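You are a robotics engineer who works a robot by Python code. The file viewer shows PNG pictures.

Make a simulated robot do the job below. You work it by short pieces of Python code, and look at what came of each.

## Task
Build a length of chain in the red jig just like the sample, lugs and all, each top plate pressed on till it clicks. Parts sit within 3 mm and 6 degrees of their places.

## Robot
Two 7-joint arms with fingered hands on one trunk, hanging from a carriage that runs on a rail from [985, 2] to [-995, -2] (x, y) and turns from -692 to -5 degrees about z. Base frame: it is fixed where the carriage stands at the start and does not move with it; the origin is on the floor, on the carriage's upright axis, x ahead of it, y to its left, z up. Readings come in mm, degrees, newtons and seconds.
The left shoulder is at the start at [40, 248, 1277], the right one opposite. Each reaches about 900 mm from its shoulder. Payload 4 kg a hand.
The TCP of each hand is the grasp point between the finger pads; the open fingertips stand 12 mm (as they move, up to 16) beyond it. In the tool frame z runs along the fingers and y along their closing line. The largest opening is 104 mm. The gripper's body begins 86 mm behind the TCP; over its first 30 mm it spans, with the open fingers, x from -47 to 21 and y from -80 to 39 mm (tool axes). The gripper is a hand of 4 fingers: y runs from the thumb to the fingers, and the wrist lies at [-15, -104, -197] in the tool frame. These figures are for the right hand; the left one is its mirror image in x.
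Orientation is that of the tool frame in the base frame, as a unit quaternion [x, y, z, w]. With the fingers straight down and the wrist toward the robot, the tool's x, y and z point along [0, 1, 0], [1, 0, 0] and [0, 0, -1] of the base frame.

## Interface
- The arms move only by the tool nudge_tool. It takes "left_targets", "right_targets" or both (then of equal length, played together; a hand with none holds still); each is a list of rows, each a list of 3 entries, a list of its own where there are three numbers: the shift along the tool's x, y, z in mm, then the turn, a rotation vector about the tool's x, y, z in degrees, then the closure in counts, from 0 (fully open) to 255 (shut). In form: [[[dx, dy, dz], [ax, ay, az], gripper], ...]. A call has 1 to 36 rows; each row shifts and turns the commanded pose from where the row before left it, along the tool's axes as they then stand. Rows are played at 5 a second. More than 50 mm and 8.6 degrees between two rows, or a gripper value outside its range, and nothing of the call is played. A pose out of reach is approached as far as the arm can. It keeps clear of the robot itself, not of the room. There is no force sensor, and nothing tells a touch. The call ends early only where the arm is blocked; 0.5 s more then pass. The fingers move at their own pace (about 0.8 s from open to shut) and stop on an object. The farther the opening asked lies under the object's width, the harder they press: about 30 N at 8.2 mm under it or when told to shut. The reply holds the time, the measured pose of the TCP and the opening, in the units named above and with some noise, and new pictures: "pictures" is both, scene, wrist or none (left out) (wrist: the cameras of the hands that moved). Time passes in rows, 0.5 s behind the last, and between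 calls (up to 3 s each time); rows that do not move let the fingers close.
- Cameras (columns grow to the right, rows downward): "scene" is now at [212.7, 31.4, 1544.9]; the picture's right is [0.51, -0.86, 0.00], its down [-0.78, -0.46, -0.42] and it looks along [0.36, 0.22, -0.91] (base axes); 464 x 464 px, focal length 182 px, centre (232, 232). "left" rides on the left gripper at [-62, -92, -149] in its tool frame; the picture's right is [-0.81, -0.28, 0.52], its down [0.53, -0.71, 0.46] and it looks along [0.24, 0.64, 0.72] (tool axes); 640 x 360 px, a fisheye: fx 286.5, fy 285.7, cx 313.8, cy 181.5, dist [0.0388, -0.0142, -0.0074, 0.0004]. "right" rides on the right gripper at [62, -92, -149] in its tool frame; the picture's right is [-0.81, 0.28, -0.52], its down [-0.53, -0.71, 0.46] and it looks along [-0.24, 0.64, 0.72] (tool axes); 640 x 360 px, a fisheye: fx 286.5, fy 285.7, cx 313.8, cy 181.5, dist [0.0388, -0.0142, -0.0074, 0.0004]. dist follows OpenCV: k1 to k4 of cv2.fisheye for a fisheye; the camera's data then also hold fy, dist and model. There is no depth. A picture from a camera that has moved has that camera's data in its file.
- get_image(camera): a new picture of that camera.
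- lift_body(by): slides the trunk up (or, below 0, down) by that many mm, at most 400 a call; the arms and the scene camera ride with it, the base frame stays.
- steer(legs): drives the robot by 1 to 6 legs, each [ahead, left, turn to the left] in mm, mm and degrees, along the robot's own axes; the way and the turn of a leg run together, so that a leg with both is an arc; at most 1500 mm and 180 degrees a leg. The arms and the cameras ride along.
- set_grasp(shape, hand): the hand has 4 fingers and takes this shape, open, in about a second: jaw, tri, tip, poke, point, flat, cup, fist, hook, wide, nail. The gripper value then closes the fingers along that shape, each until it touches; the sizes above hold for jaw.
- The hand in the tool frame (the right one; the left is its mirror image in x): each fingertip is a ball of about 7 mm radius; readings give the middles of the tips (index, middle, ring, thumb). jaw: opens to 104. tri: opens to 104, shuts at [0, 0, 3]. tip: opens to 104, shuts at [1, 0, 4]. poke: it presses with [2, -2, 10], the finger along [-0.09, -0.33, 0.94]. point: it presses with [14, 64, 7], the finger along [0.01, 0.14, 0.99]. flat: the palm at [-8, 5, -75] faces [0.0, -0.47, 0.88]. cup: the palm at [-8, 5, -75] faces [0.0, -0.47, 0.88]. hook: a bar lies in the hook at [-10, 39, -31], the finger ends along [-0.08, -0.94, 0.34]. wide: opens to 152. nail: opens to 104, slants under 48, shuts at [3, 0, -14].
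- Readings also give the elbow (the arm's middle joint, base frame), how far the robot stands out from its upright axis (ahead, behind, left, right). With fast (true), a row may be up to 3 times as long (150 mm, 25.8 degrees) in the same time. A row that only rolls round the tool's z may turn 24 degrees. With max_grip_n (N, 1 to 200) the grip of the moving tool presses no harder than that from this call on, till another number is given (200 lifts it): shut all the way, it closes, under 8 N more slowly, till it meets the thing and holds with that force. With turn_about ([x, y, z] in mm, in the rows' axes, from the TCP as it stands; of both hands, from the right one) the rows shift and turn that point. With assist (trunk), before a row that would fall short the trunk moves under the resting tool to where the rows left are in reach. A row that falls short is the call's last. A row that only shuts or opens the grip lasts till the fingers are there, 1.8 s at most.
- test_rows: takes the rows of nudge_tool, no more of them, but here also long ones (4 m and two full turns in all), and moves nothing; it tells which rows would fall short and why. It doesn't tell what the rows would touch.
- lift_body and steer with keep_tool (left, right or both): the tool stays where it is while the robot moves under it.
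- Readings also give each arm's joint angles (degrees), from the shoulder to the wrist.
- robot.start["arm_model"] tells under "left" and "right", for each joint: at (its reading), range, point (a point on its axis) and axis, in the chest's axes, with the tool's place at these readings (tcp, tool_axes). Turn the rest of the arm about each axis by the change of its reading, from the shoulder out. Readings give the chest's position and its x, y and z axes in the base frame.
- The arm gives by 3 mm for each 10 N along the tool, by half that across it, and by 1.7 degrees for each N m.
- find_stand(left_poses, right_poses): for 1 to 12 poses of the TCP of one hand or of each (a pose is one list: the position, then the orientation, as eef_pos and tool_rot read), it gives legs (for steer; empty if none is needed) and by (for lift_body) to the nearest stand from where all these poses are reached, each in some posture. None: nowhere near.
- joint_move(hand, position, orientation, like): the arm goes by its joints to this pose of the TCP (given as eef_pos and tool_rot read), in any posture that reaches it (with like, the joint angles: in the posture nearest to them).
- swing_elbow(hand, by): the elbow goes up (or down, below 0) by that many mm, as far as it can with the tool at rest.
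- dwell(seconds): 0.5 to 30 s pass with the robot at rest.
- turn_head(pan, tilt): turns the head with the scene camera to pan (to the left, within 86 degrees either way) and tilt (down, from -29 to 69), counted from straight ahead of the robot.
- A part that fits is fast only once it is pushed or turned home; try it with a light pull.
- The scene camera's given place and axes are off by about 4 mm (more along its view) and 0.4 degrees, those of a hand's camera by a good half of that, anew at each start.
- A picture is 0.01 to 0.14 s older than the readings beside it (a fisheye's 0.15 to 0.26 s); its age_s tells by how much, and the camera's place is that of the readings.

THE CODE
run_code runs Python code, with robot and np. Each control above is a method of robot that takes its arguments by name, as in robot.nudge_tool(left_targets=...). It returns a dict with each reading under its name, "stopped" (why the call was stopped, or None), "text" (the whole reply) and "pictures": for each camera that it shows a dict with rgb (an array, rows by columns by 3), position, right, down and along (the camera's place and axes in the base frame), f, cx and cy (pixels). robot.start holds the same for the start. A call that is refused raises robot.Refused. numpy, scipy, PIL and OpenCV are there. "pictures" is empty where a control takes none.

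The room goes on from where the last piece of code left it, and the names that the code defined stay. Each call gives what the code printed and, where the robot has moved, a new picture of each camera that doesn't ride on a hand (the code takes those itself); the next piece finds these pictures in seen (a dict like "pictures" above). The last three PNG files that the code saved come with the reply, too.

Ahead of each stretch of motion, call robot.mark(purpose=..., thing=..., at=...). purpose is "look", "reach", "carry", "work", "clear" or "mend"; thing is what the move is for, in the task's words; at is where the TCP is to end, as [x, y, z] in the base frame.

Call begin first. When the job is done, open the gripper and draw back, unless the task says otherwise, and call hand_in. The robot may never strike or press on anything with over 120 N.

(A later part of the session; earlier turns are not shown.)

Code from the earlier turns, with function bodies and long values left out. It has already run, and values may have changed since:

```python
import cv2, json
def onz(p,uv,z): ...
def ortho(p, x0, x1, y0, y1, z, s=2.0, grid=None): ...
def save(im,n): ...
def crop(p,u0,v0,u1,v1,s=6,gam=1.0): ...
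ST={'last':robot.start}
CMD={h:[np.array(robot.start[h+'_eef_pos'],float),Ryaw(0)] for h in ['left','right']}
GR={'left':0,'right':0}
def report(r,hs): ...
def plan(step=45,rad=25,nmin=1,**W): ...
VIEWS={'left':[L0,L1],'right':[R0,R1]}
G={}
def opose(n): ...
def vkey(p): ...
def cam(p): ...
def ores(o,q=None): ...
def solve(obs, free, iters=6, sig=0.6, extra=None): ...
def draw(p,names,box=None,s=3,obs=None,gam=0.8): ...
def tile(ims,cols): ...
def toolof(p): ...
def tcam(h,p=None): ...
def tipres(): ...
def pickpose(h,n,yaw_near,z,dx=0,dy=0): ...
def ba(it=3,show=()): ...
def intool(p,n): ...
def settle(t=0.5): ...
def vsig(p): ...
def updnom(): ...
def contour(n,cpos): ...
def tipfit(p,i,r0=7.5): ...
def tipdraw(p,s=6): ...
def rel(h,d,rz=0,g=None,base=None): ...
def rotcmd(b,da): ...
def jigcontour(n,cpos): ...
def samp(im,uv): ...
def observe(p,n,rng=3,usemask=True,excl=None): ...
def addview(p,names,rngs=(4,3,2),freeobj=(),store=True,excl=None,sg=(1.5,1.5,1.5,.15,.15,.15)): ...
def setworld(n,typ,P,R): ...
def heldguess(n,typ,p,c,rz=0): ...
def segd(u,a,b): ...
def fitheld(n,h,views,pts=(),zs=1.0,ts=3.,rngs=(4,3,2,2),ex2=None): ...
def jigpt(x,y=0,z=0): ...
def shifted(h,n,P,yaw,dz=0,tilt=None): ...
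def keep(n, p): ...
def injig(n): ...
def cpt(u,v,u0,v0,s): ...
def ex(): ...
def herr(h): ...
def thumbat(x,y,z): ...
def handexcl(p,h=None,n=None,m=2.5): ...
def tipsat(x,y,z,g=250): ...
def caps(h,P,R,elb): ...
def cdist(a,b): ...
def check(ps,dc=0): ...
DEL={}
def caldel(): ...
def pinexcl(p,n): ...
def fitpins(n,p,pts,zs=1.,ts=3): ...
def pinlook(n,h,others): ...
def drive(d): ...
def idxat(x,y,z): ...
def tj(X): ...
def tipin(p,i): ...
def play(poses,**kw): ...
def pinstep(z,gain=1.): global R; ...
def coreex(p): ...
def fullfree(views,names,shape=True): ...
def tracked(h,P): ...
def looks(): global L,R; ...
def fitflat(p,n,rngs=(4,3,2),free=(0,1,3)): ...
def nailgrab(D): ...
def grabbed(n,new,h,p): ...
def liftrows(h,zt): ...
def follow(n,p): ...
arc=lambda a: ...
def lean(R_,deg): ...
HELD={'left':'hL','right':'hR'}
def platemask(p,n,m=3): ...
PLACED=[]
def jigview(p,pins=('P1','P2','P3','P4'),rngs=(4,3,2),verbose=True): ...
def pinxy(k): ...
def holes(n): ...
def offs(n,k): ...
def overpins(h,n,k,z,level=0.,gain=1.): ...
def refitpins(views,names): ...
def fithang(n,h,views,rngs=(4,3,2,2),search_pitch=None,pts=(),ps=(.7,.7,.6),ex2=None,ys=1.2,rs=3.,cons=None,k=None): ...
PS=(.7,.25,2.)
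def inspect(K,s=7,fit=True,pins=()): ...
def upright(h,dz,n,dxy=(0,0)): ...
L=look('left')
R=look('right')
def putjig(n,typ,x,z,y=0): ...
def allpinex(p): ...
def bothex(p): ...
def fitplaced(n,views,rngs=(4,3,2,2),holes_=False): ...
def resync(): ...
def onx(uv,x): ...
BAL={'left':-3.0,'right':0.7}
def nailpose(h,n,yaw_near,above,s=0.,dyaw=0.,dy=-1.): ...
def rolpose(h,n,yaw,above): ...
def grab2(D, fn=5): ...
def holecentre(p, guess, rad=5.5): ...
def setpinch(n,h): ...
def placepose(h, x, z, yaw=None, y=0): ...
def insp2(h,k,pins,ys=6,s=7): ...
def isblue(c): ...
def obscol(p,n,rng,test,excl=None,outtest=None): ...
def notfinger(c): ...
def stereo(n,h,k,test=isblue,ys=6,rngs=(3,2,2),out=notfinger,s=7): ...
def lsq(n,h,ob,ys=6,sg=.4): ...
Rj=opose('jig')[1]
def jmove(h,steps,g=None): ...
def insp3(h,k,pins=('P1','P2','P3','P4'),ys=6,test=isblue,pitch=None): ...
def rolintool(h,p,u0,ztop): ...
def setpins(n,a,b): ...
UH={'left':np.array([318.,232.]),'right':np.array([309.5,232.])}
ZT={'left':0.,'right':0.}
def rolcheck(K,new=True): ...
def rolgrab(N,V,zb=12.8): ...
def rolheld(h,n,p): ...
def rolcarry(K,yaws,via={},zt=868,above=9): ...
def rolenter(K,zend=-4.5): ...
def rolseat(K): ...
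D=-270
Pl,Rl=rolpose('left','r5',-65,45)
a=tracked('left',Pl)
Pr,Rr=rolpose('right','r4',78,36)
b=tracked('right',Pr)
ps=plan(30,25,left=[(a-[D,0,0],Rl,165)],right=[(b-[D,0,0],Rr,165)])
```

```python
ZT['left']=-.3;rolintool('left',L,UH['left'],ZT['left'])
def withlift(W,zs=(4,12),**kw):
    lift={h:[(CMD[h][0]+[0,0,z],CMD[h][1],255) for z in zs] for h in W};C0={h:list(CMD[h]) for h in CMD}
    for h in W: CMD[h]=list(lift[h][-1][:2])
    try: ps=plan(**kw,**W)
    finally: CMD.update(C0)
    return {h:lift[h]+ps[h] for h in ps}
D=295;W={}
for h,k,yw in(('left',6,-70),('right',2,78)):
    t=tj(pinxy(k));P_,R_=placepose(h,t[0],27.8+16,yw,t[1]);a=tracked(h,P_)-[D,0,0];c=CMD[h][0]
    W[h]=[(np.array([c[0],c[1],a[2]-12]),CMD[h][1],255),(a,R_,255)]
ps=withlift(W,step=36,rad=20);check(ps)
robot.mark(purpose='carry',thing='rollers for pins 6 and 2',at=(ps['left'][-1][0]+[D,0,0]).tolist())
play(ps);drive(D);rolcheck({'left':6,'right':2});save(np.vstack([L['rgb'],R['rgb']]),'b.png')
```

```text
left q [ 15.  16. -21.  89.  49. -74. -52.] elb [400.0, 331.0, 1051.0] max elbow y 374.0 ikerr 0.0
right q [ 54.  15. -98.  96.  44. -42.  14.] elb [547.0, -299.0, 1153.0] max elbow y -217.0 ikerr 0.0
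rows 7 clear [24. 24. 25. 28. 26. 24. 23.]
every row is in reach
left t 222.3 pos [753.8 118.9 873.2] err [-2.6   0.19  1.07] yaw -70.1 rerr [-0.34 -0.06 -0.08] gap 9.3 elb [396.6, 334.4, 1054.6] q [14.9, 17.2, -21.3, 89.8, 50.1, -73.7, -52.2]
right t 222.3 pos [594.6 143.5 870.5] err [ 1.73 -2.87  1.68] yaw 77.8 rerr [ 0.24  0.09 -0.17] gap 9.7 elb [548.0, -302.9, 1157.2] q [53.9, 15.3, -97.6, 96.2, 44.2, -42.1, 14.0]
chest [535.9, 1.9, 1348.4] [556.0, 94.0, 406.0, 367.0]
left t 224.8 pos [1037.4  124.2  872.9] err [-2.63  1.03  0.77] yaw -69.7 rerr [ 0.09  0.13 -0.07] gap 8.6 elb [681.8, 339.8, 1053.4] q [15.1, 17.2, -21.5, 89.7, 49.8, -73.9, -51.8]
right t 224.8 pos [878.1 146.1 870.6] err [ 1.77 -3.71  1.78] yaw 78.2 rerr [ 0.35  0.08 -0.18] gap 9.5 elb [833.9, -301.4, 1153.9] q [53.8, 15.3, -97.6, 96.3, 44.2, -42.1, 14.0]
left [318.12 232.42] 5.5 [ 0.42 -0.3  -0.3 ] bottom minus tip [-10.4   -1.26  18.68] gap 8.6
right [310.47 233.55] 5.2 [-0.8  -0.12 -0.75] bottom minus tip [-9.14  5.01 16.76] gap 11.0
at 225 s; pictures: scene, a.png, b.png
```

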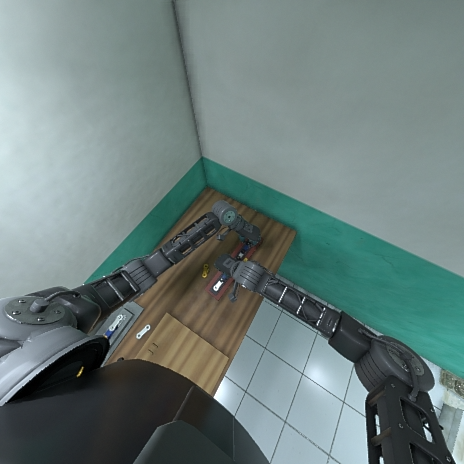

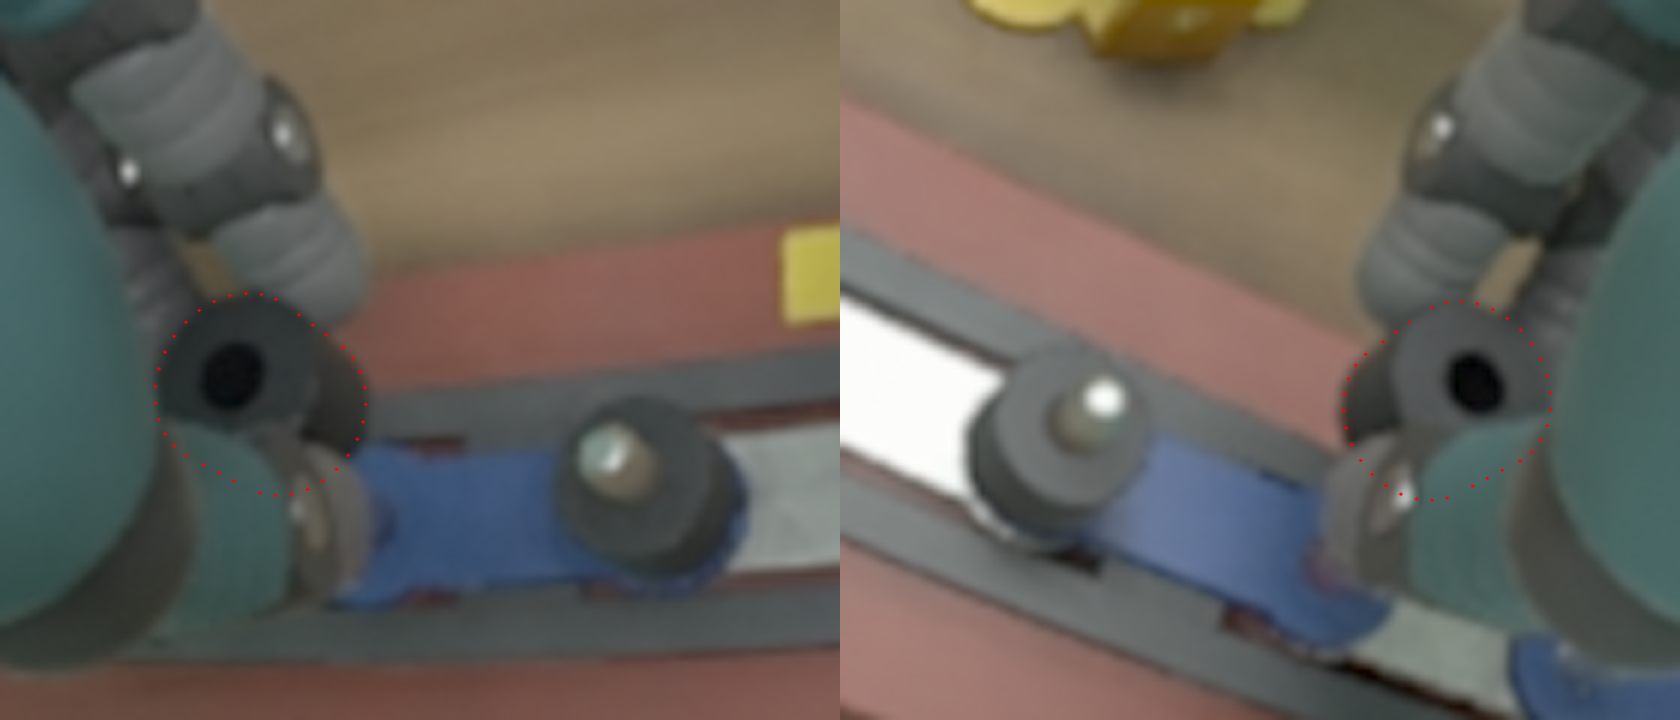

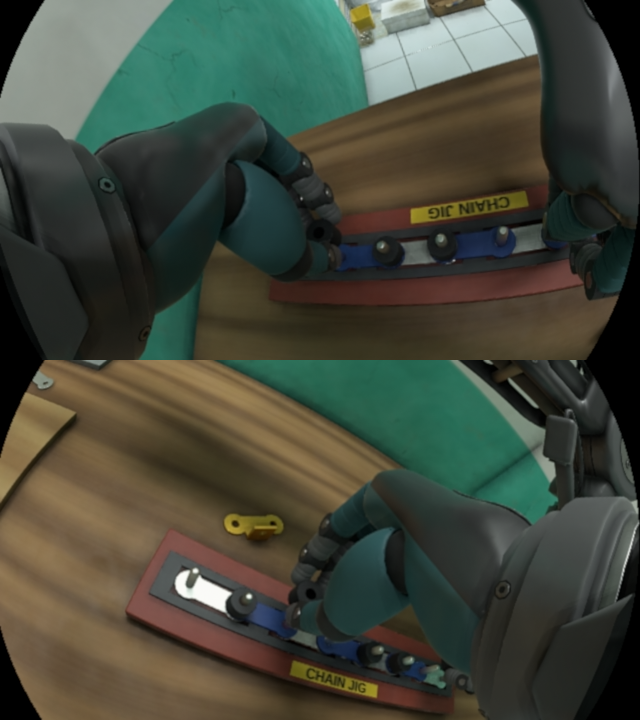

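```python
def rolover(K,z=5):
    ps={}
    for h,k in K.items():
        d=Rj.T@(pinxy(k)-opose(HELD[h])[0]);H=d[2]+z;ps[h]=jmove(h,[(d[0]*a,d[1]*a,H*b) for a,b in((.5,.2),(.95,.5),(1,.85),(1,1))])
    play(ps);rolcheck(K)
K={'left':6,'right':2};rolover(K)
assert all(np.linalg.norm((pinxy(k)-opose(HELD[h])[0])[:2])<3.5 for h,k in K.items())
def rolenter(K,zend=-4.5):
    ps={}
    for h,k in K.items():
        d=Rj.T@(pinxy(k)-opose(HELD[h])[0]);ps[h]=jmove(h,[(d[0],d[1],d[2]+z) for z in(min(6,-d[2]-1),1,-2,zend)])
    play(ps);rolcheck(K)
rolenter(K)
```

```text
left t 227.2 pos [1047.9  121.8  858.2] err [-2.6  -1.68 -0.25] yaw -69.7 rerr [ 0.09  0.13 -0.07] gap 8.2 elb [689.9, 331.1, 1054.2] q [16.7, 16.1, -22.0, 85.0, 50.1, -72.1, -54.1]
right t 227.2 pos [887.2 140.5 858.2] err [ 2.22 -3.5   1.14] yaw 78.2 rerr [ 0.35  0.08 -0.18] gap 11.4 elb [834.8, -301.7, 1153.3] q [53.5, 15.4, -98.0, 94.2, 45.2, -40.2, 12.1]
left [318.36 232.31] 5.5 [ 0.23 -0.32 -0.3 ] bottom minus tip [ 0.4  -1.15  4.21] gap 8.2
right [312.01 234.85] 5.2 [-2.11 -0.38 -0.75] bottom minus tip [0.08 0.71 5.48] gap 11.4
left t 228.9 pos [1048.6  124.5  850.3] err [-1.61 -0.16  0.56] yaw -69.7 rerr [-0.02  0.11 -0.07] gap 8.1 elb [690.3, 327.2, 1054.9] q [16.6, 16.0, -22.0, 83.7, 50.3, -71.2, -55.1]
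right t 228.9 pos [886.9 139.5 847.7] err [ 2.06 -3.81  0.63] yaw 78.2 rerr [ 0.35  0.08 -0.18] gap 11.4 elb [829.9, -299.1, 1148.7] q [52.7, 15.2, -98.4, 92.7, 44.9, -39.1, 11.6]
left [318.46 232.23] 5.3 [ 0.16 -0.31 -0.3 ] bottom minus tip [ 0.2   0.92 -3.71] gap 8.1
right [312.42 234.57] 4.8 [-2.32 -0.04 -0.75] bottom minus tip [-0.19 -0.08 -5.59] gap 11.4
at 229 s; pictures: scene, a.png
```

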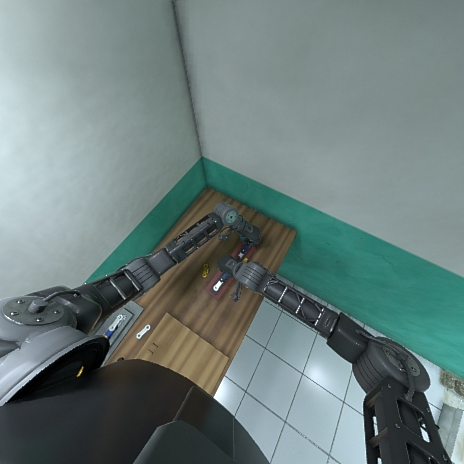

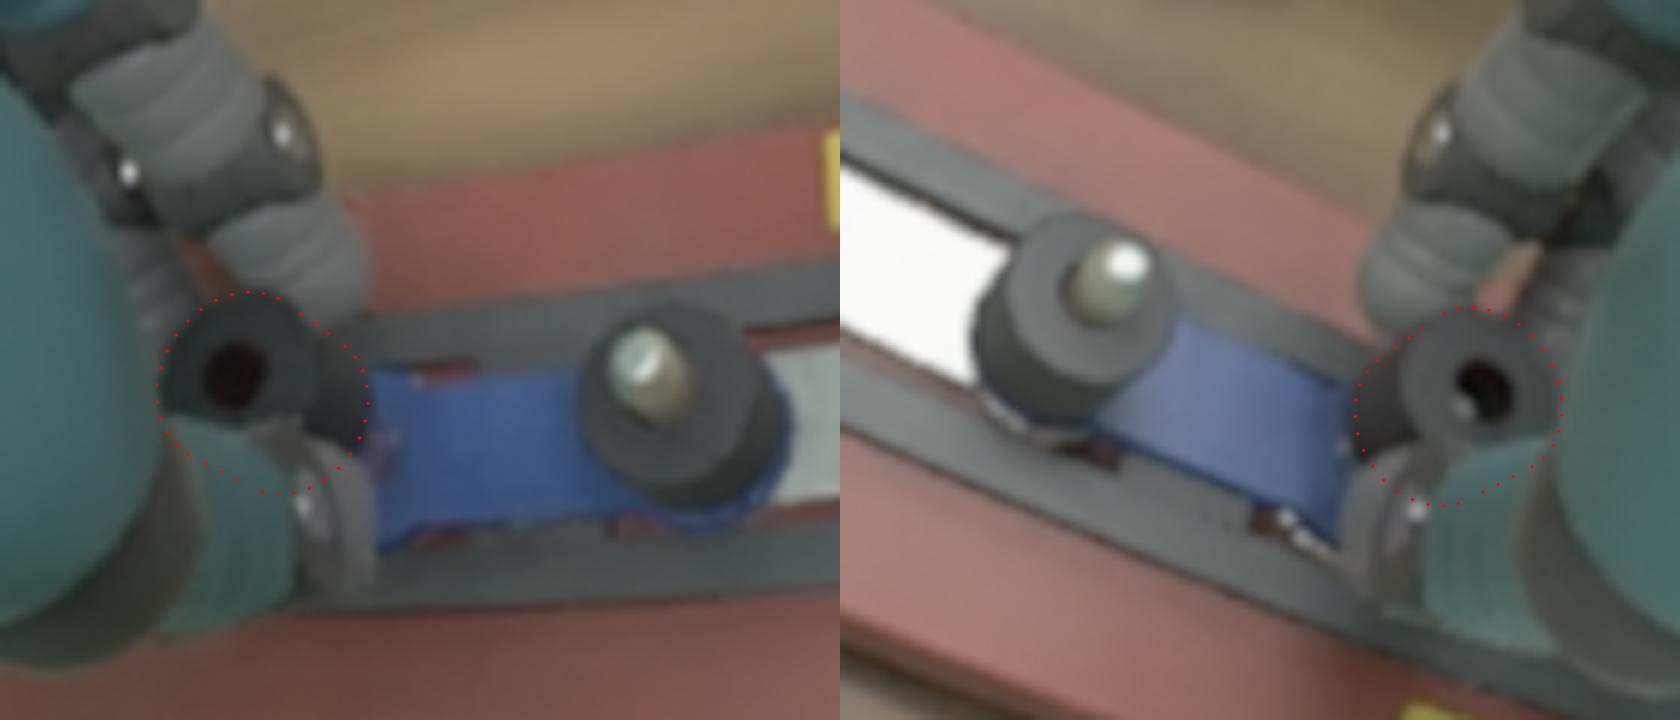

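```python
rolseat(K)
looks()
for p in(L,R): jigview(p,('P1','P4'))
save(tile([draw(L,['R6','R5'],[280,170,420,290],6,None,.6),draw(R,['R1','R2'],[205,170,345,290],6,None,.6)],2),'a.png')
D=-535
for yl in(-35,-50,-60):
    Pl,Rl=rolpose('left','r1',yl,50);a=tracked('left',Pl);Pr,Rr=nailpose('right','b1',90,60);b=tracked('right',Pr)
    ps=plan(42,25,left=[(a-[D,0,0],Rl,165)],right=[(b-[D,0,0],Rr,165)]);check(ps)
print(Pl,Pr)
```

```text
left t 232.3 pos [1047.3  124.1  874.1] err [-2.71  0.06  2.95] yaw -69.7 rerr [ 0.09  0.13 -0.07] gap 33.8 elb [687.6, 336.2, 1053.4] q [16.7, 17.1, -21.8, 87.8, 50.4, -73.8, -52.3]
right t 232.3 pos [885.5 138.7 870.9] err [ 0.52 -4.65  0.53] yaw 78.2 rerr [ 0.35  0.08 -0.18] gap 32.6 elb [834.0, -307.1, 1158.1] q [53.8, 16.4, -96.9, 96.5, 45.2, -42.0, 12.5]
v_left67 [ 0.24 -0.26  0.7  -0.01 -0.02 -0.02] sd [0.41 0.38 0.64] {'jig': (62, 0.08), 'P4': (9, 0.25)}
v_right74 [ 0.68 -0.02 -0.54 -0.01  0.03 -0.  ] sd [0.38 0.42 0.47] {'jig': (76, 0.06), 'P1': (32, 0.19), 'P4': (14, 0.17)}
left q [-18.  25.   5. 112.  46. -62. -35.] elb [516.0, 391.0, 1061.0] max elbow y 391.0 ikerr 0.0
right q [  50.   -5. -102.   84.   48.  -43.    6.] elb [819.0, -188.0, 1139.0] max elbow y -188.0 ikerr 0.0
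rows 7 clear [25. 22. 18. 16. 13. 12. 11.]
every row is in reach
left q [-14.  30.   3. 107.  57. -66. -49.] elb [538.0, 416.0, 1070.0] max elbow y 416.0 ikerr 0.0
right q [  50.   -5. -102.   84.   48.  -43.    6.] elb [819.0, -188.0, 1139.0] max elbow y -188.0 ikerr 0.0
rows 7 clear [28. 28. 29. 30. 32. 33. 34.]
every row is in reach
left q [-11.  33.   1. 104.  63. -70. -58.] elb [555.0, 427.0, 1075.0] max elbow y 427.0 ikerr 0.0
right q [  50.   -5. -102.   84.   48.  -43.    6.] elb [819.0, -188.0, 1139.0] max elbow y -188.0 ikerr 0.0
rows 7 clear [29. 33. 36. 39. 43. 47. 49.]
every row is in reach
[407.74 303.31 862.  ] [247.78 253.04 859.61]
at 233 s; pictures: scene, a.png
```

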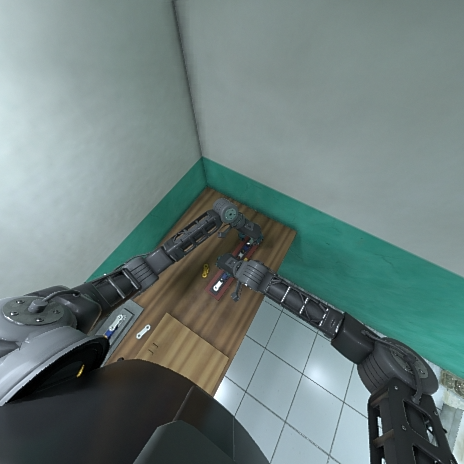

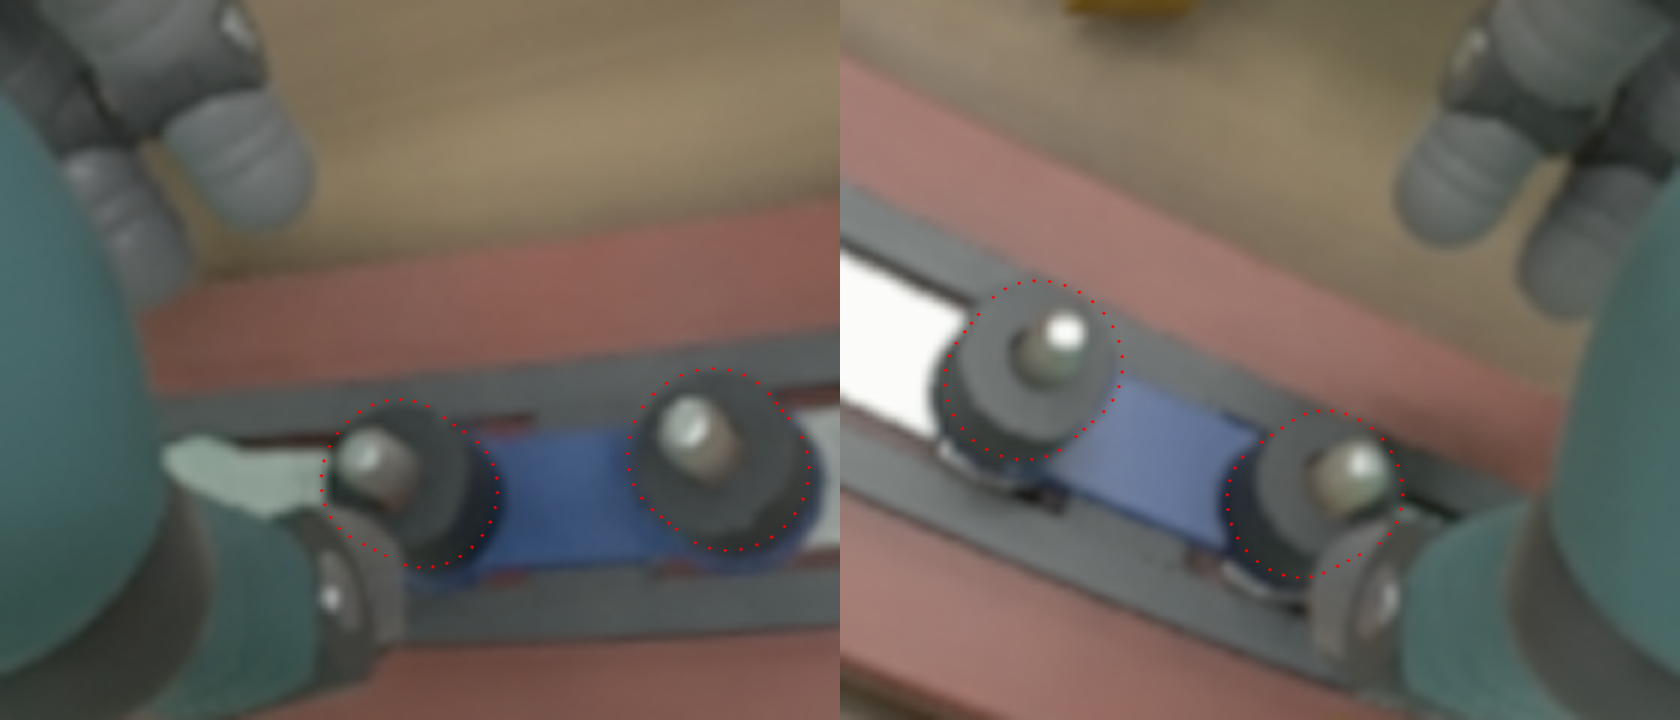

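```python
Pl,Rl=rolpose('left','r1',-44,50);Pr,Rr=nailpose('right','b1',90,58)
robot.mark(purpose='reach',thing='last roller and a blue plate',at=Pl.tolist())
r=robot.swing_elbow(hand='left',by=-12);ST['last']=r;report(r,['left'])
a=tracked('left',Pl);b=tracked('right',Pr)
D=-528
ps=plan(40,25,left=[(a-[D-8,0,0],Rl,165)],right=[(b-[D-8,0,0],Rr,165)]);check(ps)
play(ps);assert ST['last']['left_elbow'][1]<405
r=robot.set_grasp(shape='nail',hand='right');ST['last']=r;GR['right']=0
drive(D);looks()
save(np.vstack([L['rgb'],R['rgb']]),'a.png')
```

```text
left t 233.7 pos [1047.4  124.4  873.6] err [-2.61  0.36  2.45] yaw -69.7 rerr [-0.02  0.11 -0.07] gap 33.8 elb [684.8, 310.3, 1046.5] q [14.9, 11.8, -15.9, 87.6, 45.6, -77.6, -56.0]
left q [-15.  20.   9. 109.  49. -70. -49.] elb [530.0, 366.0, 1048.0] max elbow y 366.0 ikerr 0.0
right q [  50.   -5. -103.   83.   48.  -42.    5.] elb [819.0, -188.0, 1139.0] max elbow y -188.0 ikerr 0.0
rows 7 clear [27. 26. 25. 25. 25. 26. 26.]
every row is in reach
left t 235.6 pos [946.6 303.8 861.3] err [0.01 0.85 1.53] yaw -43.9 rerr [ 0.04 -0.11  0.05] gap 35.4 elb [531.4, 371.5, 1044.9] q [-14.1, 21.6, 7.6, 109.1, 49.4, -70.1, -47.6]
right t 235.6 pos [784.6 254.2 859.2] err [ 0.78 -3.98  2.05] yaw 92.7 rerr [-0.12  0.11 -0.09] gap 34.4 elb [813.5, -195.6, 1130.7] q [48.5, -3.4, -99.9, 84.5, 46.6, -44.4, 3.9]
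chest [12.8, 0.0, 1347.7] [469.0, 94.0, 440.0, 308.0]
left t 239.9 pos [428.2 296.4 861.1] err [-0.33  1.1   1.33] yaw -44.8 rerr [0.   0.   0.13] gap 35.4 elb [11.4, 373.4, 1048.4] q [-14.1, 21.6, 7.5, 109.1, 49.3, -70.2, -47.5]
right t 239.9 pos [266.1 248.6 859.7] err [ 1.06 -4.64  2.55] yaw 91.7 rerr [-0.12  0.11 -0.17] gap 97.2 elb [290.7, -198.7, 1130.5] q [48.5, -3.4, -99.9, 84.6, 46.6, -44.3, 4.0]
at 242 s; pictures: scene, a.png
```

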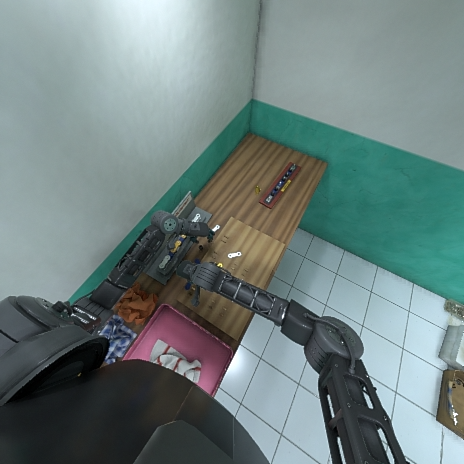

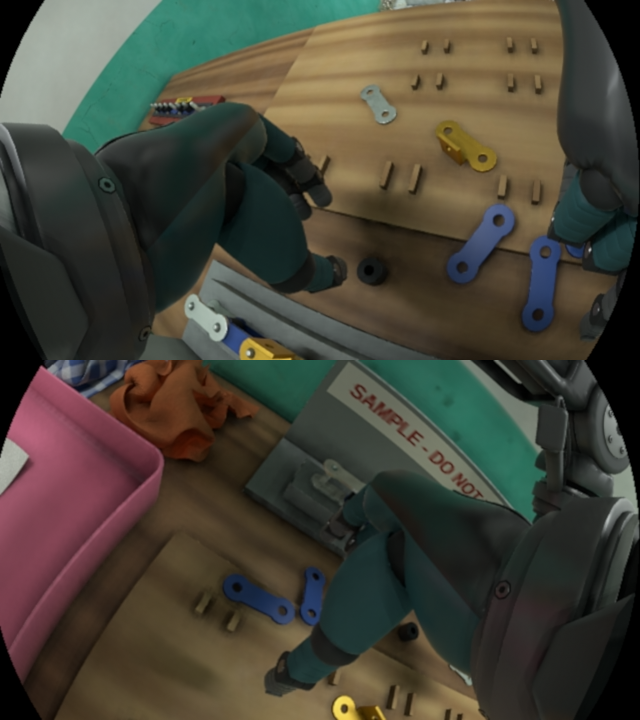

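```python
addview(L,['r1','g1','t1'],freeobj=['r1'],store=False)
def fitmulti(n,views,rngs=(6,4,3,2),free=range(6),sg=(5,5,5,8,8,3),test=isblue):
    for rng in rngs:
        ob=[obscol(p,n,rng,test) for p in views];ob=[o for o in ob if o]
        sd=solve(ob,{n:(list(free),None,np.array(sg)[list(free)])},3,sig=.8)
    print(n,G[n],'sd',sd[n],[(o['p']['h'][0],o['p']['id'],len(o['uv']),round(float(np.median(np.abs(ores(o)))),2)) for o in ob]);return ob
VR=VIEWS['right']
ob3=fitmulti('b3',[L,VR[53],VR[56],VR[69]]);ob2=fitmulti('b2',[L,VR[53],VR[56],VR[69]])
addview(R,['b2','r1','g1'],store=False)
ob1=fitmulti('b1',[R,VR[53],VR[56]])
save(tile([draw(L,['b2','b3'],[440,195,590,345],5,ob2+ob3),draw(R,['b1','b2'],[185,165,335,315],5,ob1),ortho(cam(R),200,330,200,330,809.06,5.7,10),ortho(cam(L),260,390,200,330,809.06,5.7,10)],2),'a.png')
```

```text
v_left68 [ 0.27 -1.04 -1.3  -0.01 -0.   -0.01] {'r1': (33, 0.18), 'g1': (81, 0.19), 't1': (90, 0.19)}
b3 [336.34 265.12  -0.61  62.47  15.83  -5.92] sd [0.05 0.06 0.14 0.16 0.28 1.2 ] [('l', 68, 90, 0.17), ('r', 53, 80, 0.17), ('r', 56, 88, 0.15), ('r', 69, 55, 0.16)]
b2 [288.37 281.56  -3.56  98.67  10.88   4.07] sd [0.08 0.13 0.25 0.25 0.52 1.68] [('l', 68, 82, 0.25), ('r', 53, 52, 0.22), ('r', 69, 60, 0.4)]
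v_right75 [ 0.57 -1.    0.08 -0.16 -0.14  0.26] {'b2': (72, 0.2), 'g1': (33, 0.14)}
b1 [247.53 249.77  -1.89   3.17  -2.44   1.72] sd [0.14 0.49 1.02 1.15 2.24 1.79] [('r', 75, 90, 0.24), ('r', 53, 37, 0.26)]
at 242 s; pictures: a.png
```

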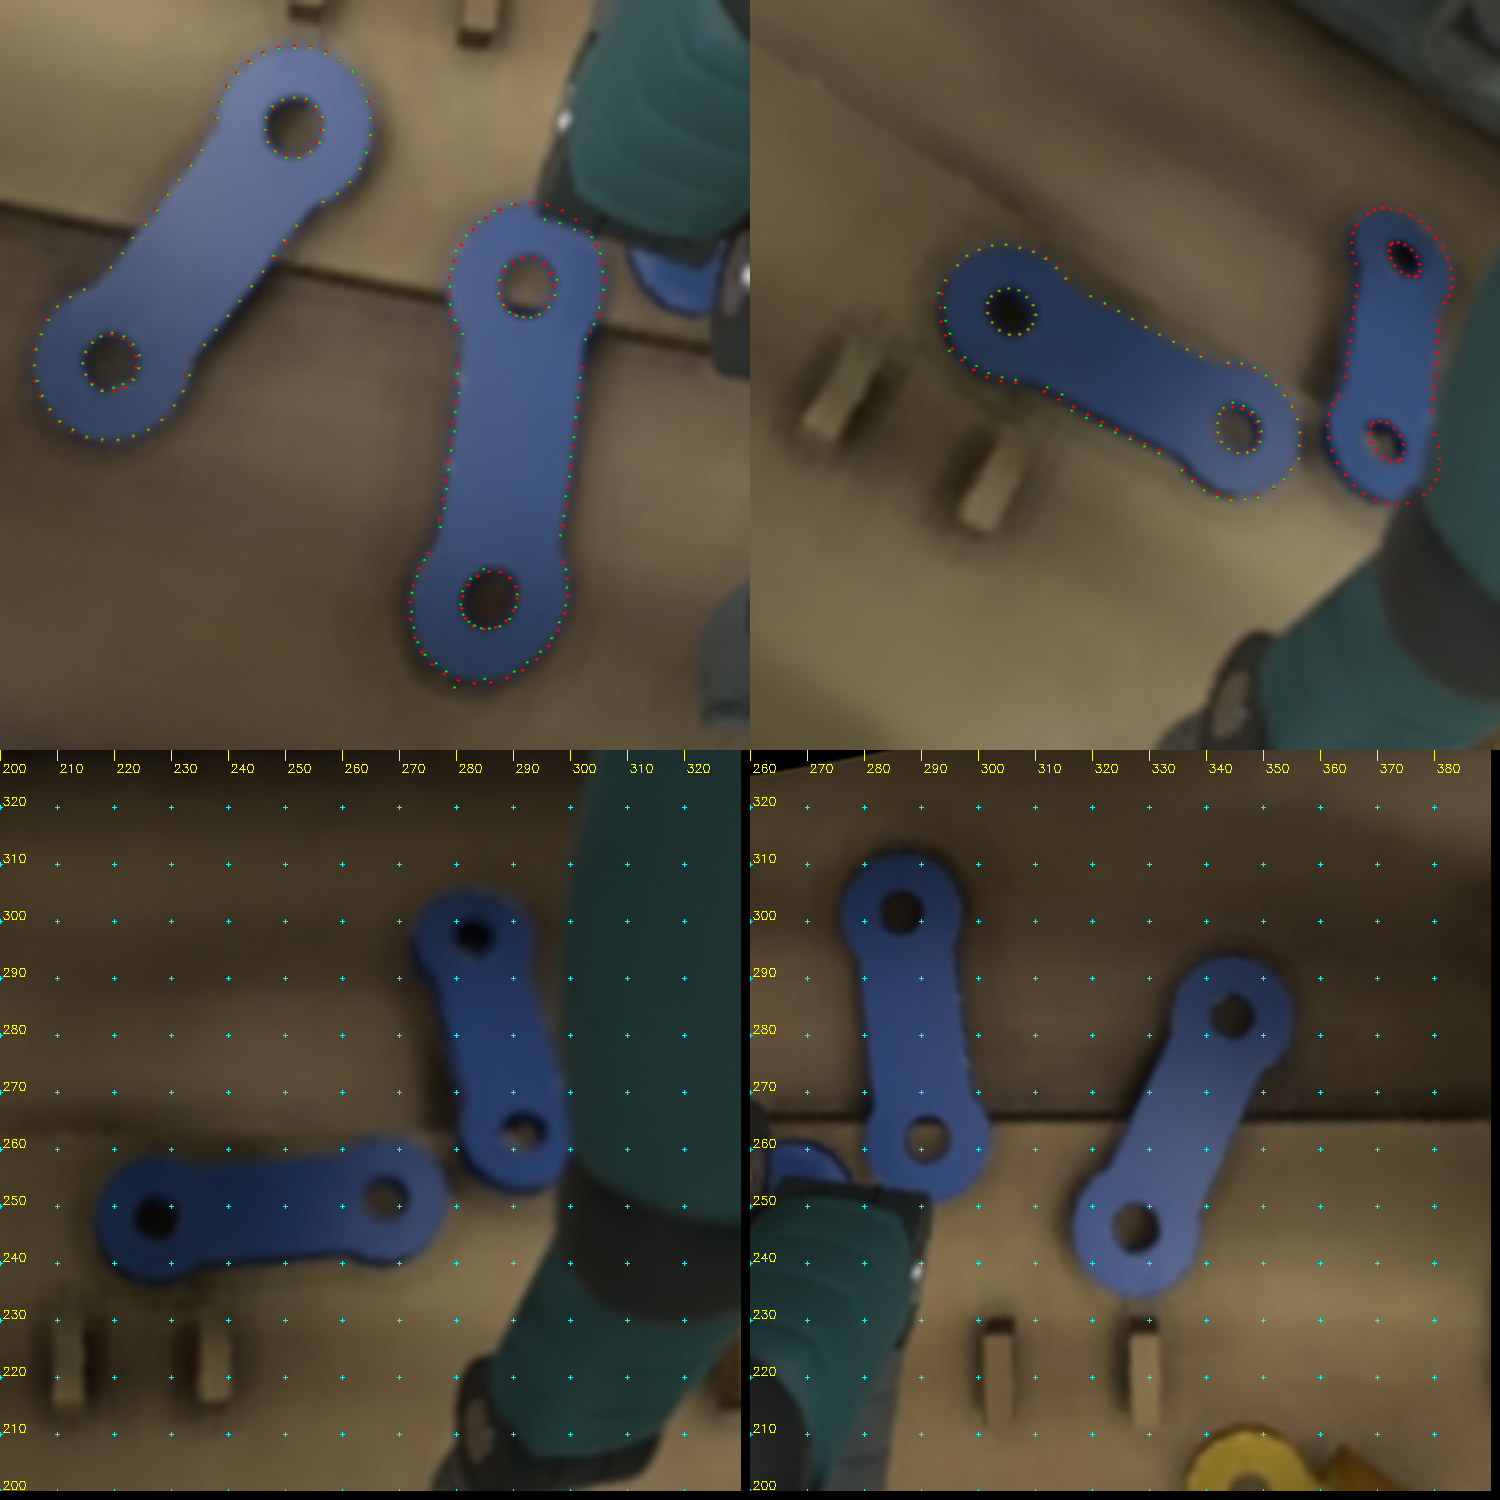

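```python
print([onz(cam(L),u_,z).round(0) for u_ in((400,336),(300,292),(213,262)) for z in(800,812)])
G['b1'][[2,4,5]]=0;fitflat(R,'b1')
Pr,Rr=nailpose('right','b1',90,8,dyaw=8,dy=1.5);Pl,Rl=rolpose('left','r1',-44,9)
robot.mark(purpose='reach',thing='last roller and a blue plate',at=Pr.tolist())
a=tracked('left',Pl);b=tracked('right',Pr)
ps=plan(20,10,left=[(a+[0,0,18],Rl,165),(a,Rl,165)],right=[(b+[0,0,26],Rr,197),(b,Rr,197)]);check(ps);print([round(p[2]) for p in ps['right']],[round(p[0][2]) for p in ps['right']])
play(ps)
looks();addview(L,['r1','g1','t1','b3'],freeobj=['r1'],store=False);addview(R,['b2','b1'],freeobj=['b1'],store=False)
o=fitflat(R,'b1');print('b1 in tool',intool(R,'b1')[0]-DEL['right'],intool(R,'b1')[1]);print('r1 in tool',intool(L,'r1')[0]-DEL['left'],ST['last']['right_fingertips'])
save(tile([draw(L,['r1'],[280,160,420,300],6),draw(R,['b1'],[220,160,360,300],6,[o])],2),'a.png')
```

```text
[array([371., 341., 800.]), array([368., 339., 812.]), array([464., 341., 800.]), array([456., 339., 812.]), array([591., 358., 800.]), array([576., 355., 812.])]
b1 [247.23 248.81   0.     4.31   0.     0.  ] 90 0.22
left q [-17.  20.   8. 105.  50. -65. -53.] elb [-7.0, 365.0, 1049.0] max elbow y 370.0 ikerr 0.0
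right q [  47.   -7. -104.   74.   58.  -37.  -15.] elb [278.0, -177.0, 1124.0] max elbow y -177.0 ikerr 0.0
rows 4 clear [26. 26. 29. 31.]
every row is in reach
[55, 157, 197, 197] [851, 839, 821, 809]
left t 244.0 pos [406.8 306.2 822.5] err [-1.78  2.06  2.37] yaw -44.1 rerr [ 0.17  0.19 -0.1 ] gap 35.4 elb [-7.9, 366.8, 1050.0] q [-17.8, 20.6, 8.4, 105.7, 50.5, -65.1, -52.4]
right t 244.0 pos [247.3 250.6 809.7] err [-0.13 -3.4   1.14] yaw 102.3 rerr [-0.02  0.23 -0.02] gap 32.8 elb [252.4, -186.4, 1095.8] q [38.7, -5.4, -95.1, 75.0, 52.5, -44.1, -20.9]
v_left69 [-0.02 -1.63 -0.71 -0.09  0.03  0.06] {'r1': (33, 0.36), 'g1': (81, 0.2), 't1': (90, 0.23), 'b3': (90, 0.12)}
v_right76 [-0.   -0.03  0.03  0.01  0.   -0.  ] {'b1': (48, 0.22)}
b1 [248.09 251.82   0.     4.29   0.     0.  ] 47 0.24
b1 in tool [-0.62  1.79  1.71] 7.958689520968392
r1 in tool [-0.19  1.84 21.36] [[2.6, 17.1, -14.2], [-9.5, -4.4, -47.7], [-24.8, -7.6, -55.9], [1.8, -20.9, -16.5]]
at 245 s; pictures: scene, a.png
```

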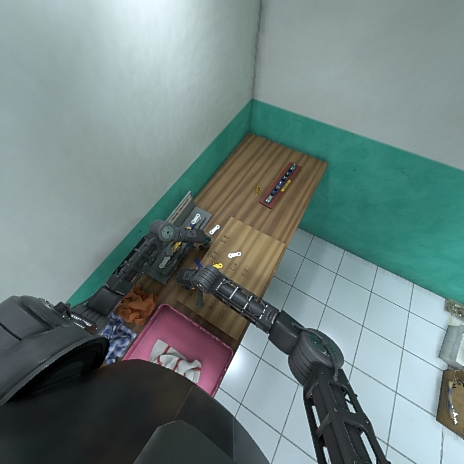

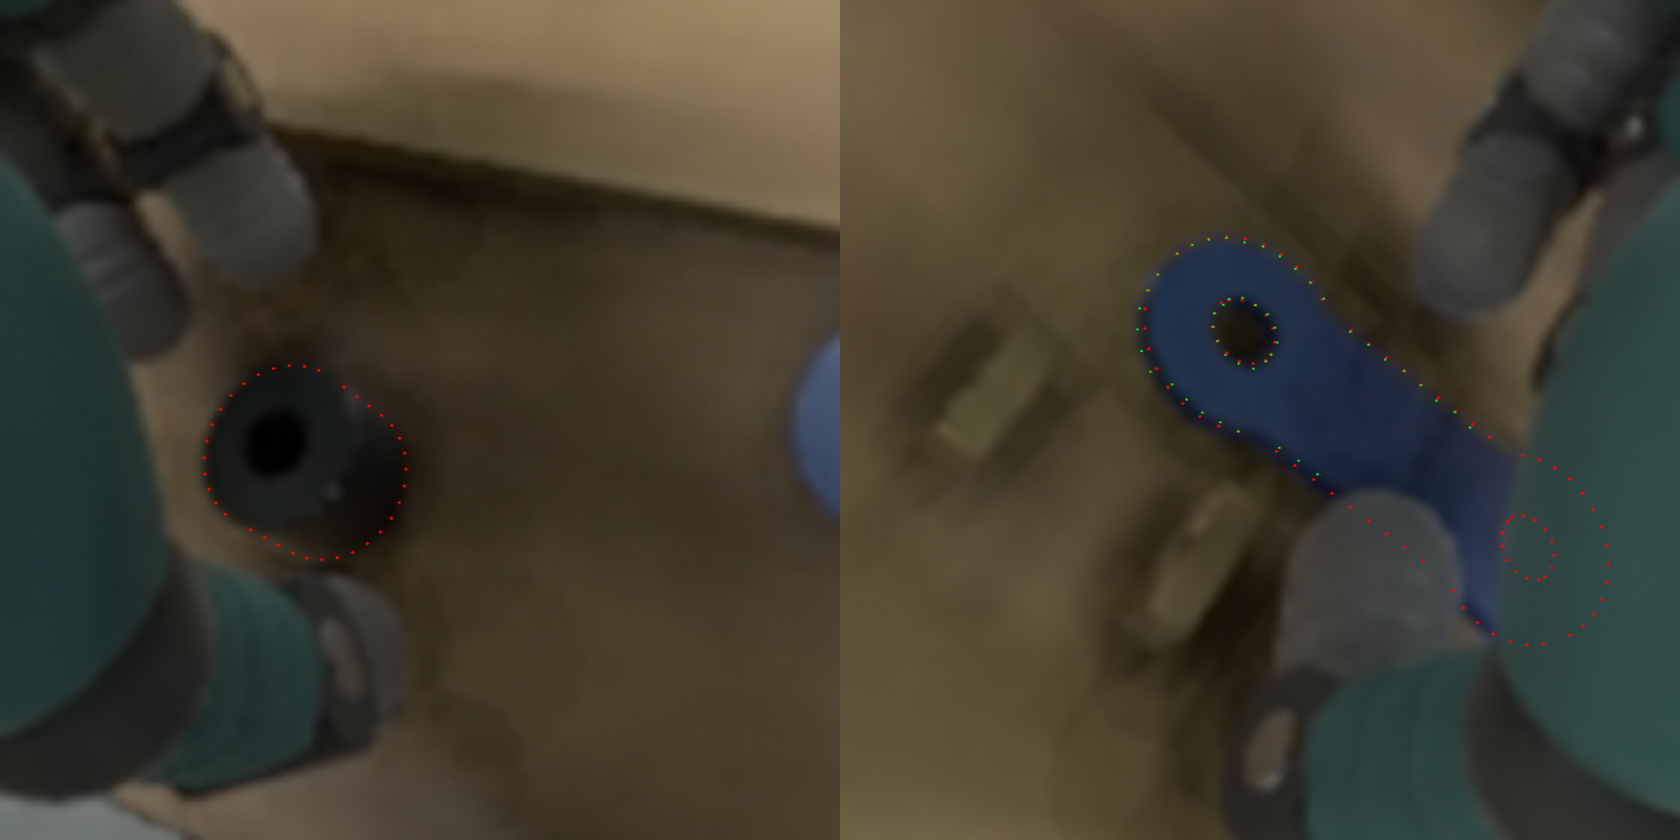

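```python
im=ortho(cam(R),205,285,205,285,809.06,10,None).astype(np.float32);im=np.clip(im*2.0,0,255).astype(np.uint8).copy()
P_,Rt=toolof(R)
for i in(0,3):
    X=P_+Rt@(np.array(R['rd']['right_fingertips'][i])+DEL['right']);print(X);cv2.circle(im,(int((X[0]-205)*10),int((285-X[1])*10)),70,(255,0,0),1)
for y in range(210,285,5): cv2.putText(im,str(y),(2,int((285-y)*10)+4),0,.45,(255,255,0),1)
im2=np.clip(ortho(cam(VR[75]),205,285,205,285,809.06,10,None).astype(np.float32)*2,0,255).astype(np.uint8)
save(tile([im,im2],2),'a.png')
```

```text
[241.7  266.11 824.97]
[250.54 229.14 827.28]
at 245 s; pictures: a.png
```

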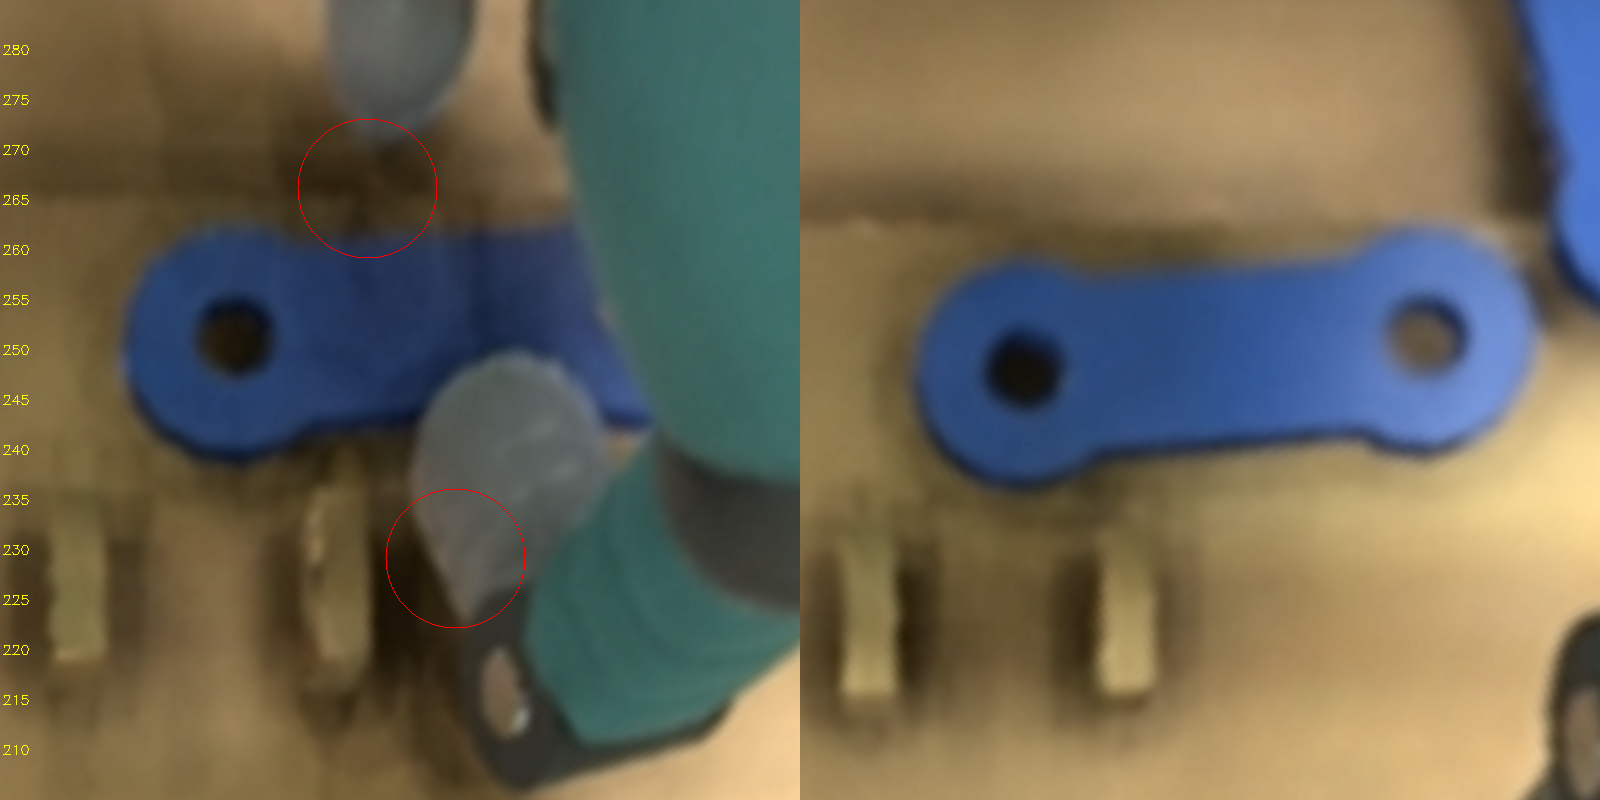

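```python
grab2({'left':([-.5,1.8,9.],0),'right':([-1.3,0.,9.4],.9)})
addview(L,['g1','t1','b3'],store=False);cam(R)
G['b1'][3]=9;o=fitflat(R,'b1',(6,4,3,2));print('b1 in tool',intool(R,'b1')[0]-DEL['right'],intool(R,'b1')[1])
rolheld('left','r1',L)
save(tile([draw(L,['hL'],[280,180,380,280],8,None,.5),draw(R,['b1'],[240,180,340,280],8,[o],.5)],2),'a.png')
```

```text
left t 246.9 pos [409.5 303.4 812.8] err [-0.03  0.87  1.67] yaw -44.1 rerr [ 0.17  0.19 -0.1 ] gap 12.5 elb [-9.1, 365.7, 1047.3] q [-17.4, 20.1, 7.7, 104.3, 50.2, -64.1, -53.0]
right t 246.9 pos [249.7 251.7 801.9] err [ 1.   -2.58  3.64] yaw 102.2 rerr [ 0.2   0.25 -0.14] gap 13.1 elb [236.4, -186.9, 1086.7] q [35.5, -5.8, -92.0, 73.1, 51.3, -45.0, -24.7]
[(11.6, [[-9.2, 11.0, 3.5], [9.2, 10.5, 3.5], [25.5, -6.6, -60.2], [-0.4, -16.8, 2.4]]), (13.1, [[2.3, 12.9, -13.7], [-8.7, -4.1, -56.1], [-24.0, -6.1, -64.8], [2.8, -15.3, -15.0]])]
v_left70 [-1.9  -1.15  0.21 -0.13  0.06  0.  ] {'g1': (79, 0.15), 't1': (90, 0.22), 'b3': (90, 0.14)}
b1 [246.84 251.61   0.     9.03   0.     0.  ] 40 0.41
b1 in tool [ 1.56  0.76 -6.4 ] 3.089278781666934
left [318.95 234.06] [319.26 232.73] 5.469311 [-0.05 -0.65  0.15]
at 247 s; pictures: scene, a.png
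```

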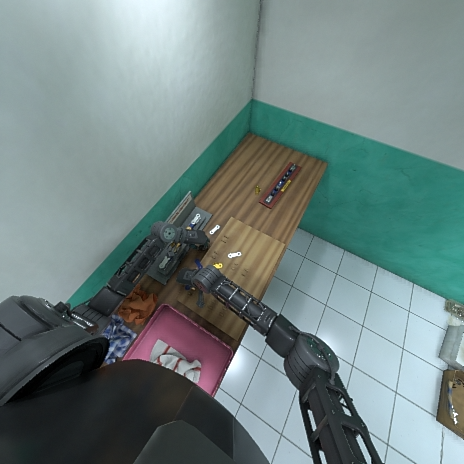

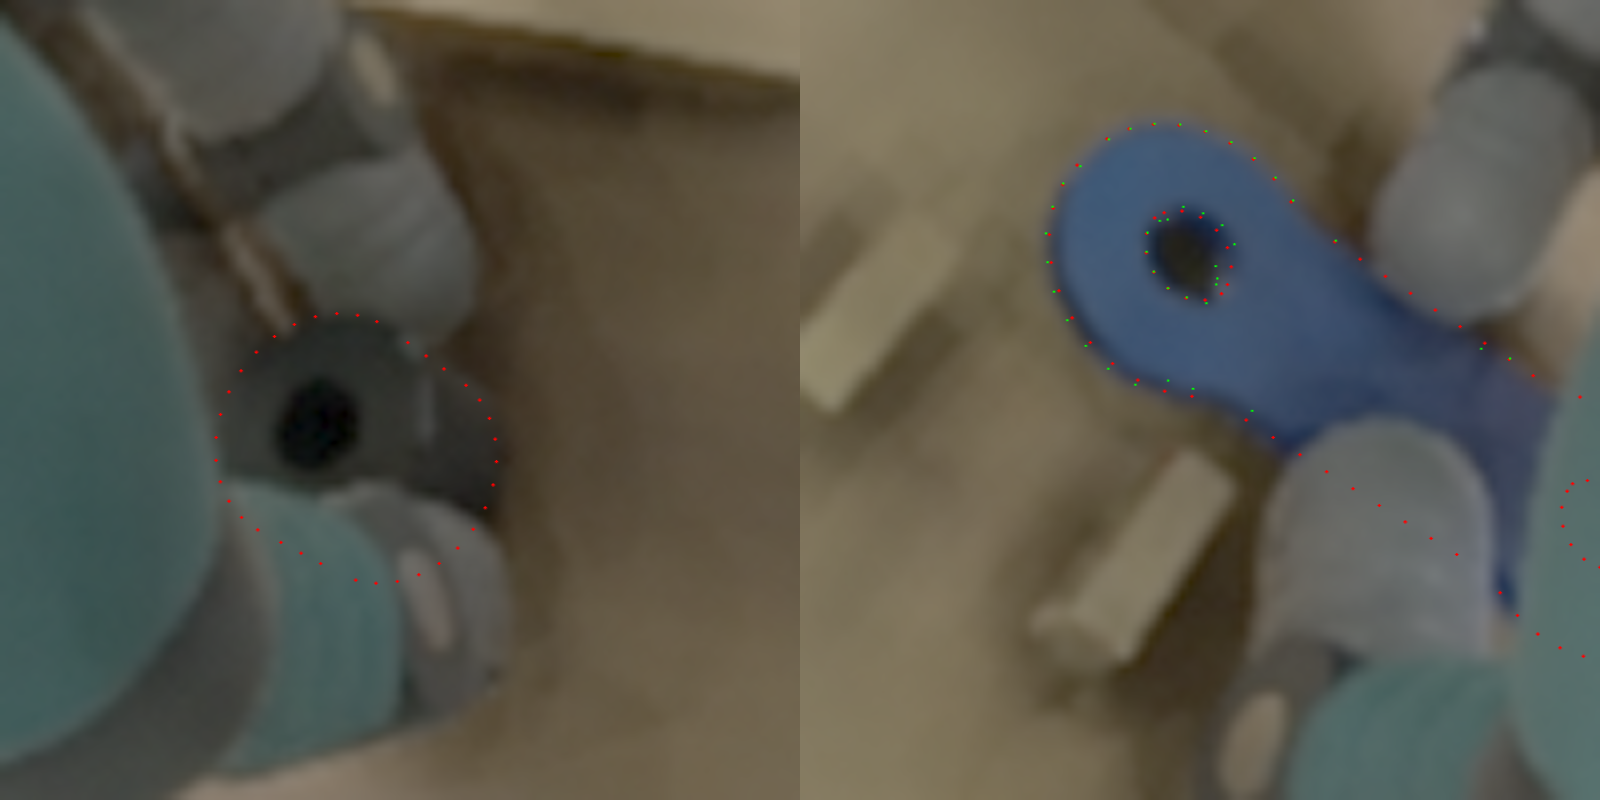

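```python
G[vkey(R)][2]=-.8;fitflat(R,'b1',(3,2));print(intool(R,'b1')[0]-DEL['right'])
BAL['right']=.3
grabbed('b1','hR','right',R);setpinch('hR','right');HELD['right']='hR'
robot.mark(purpose='carry',thing='last roller and an upper blue plate',at=jigpt(-80,0,40).tolist())
play({'left':liftrows('left',872),'right':liftrows('right',860)})
looks();print([(ST['last'][h+'_finger_gap'],ST['last'][h+'_fingertips']) for h in CMD])
cam(L);cam(R);follow('hL',L);follow('hR',R)
o=fithang('hR','right',[R],search_pitch=range(-40,41,4),ps=PS,ys=6)
print(rolintool('left',L,UH['left'],ZT['left']))
save(tile([draw(L,['hL'],[280,180,380,280],8,None,.5),draw(R,['hR'],[240,180,340,280],8,o,.5)],2),'a.png')
```

```text
b1 [246.78 251.17   0.     9.04   0.     0.  ] 40 0.38
[ 1.7   0.35 -7.2 ]
hR pinch at [1.4  0.07 1.2 ]
left t 249.1 pos [409.8 304.5 875.2] err [0.27 1.97 3.2 ] yaw -44.1 rerr [ 0.17  0.19 -0.1 ] gap 11.6 elb [-7.6, 378.7, 1055.8] q [-18.0, 22.8, 10.0, 113.6, 50.7, -70.7, -46.1]
right t 249.1 pos [249.5 251.3 861.6] err [ 0.8  -2.98  1.6 ] yaw 102.1 rerr [ 0.11  0.01 -0.25] gap 12.3 elb [251.9, -198.4, 1095.8] q [38.6, -3.9, -89.6, 83.3, 49.6, -52.5, -18.4]
[(11.6, [[-9.2, 11.0, 3.5], [9.2, 10.5, 3.5], [24.9, -6.1, -61.8], [-0.4, -16.8, 2.4]]), (12.3, [[2.3, 12.9, -13.7], [-9.2, -3.9, -57.3], [-25.0, -4.9, -63.8], [2.8, -15.3, -15.0]])]
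hR [249.07 250.3  867.24  10.78  -9.27   0.71] sd [0.23 0.27 0.62 2.16 3.   1.93] [(42, 0.19)] pinch now [-0.71 -0.73 -6.56] y axis [-1.26 -0.83]
(array([319.  , 232.81]), np.float32(5.5606365), array([ 0.12, -0.6 ,  0.15]))
at 250 s; pictures: scene, a.png
```

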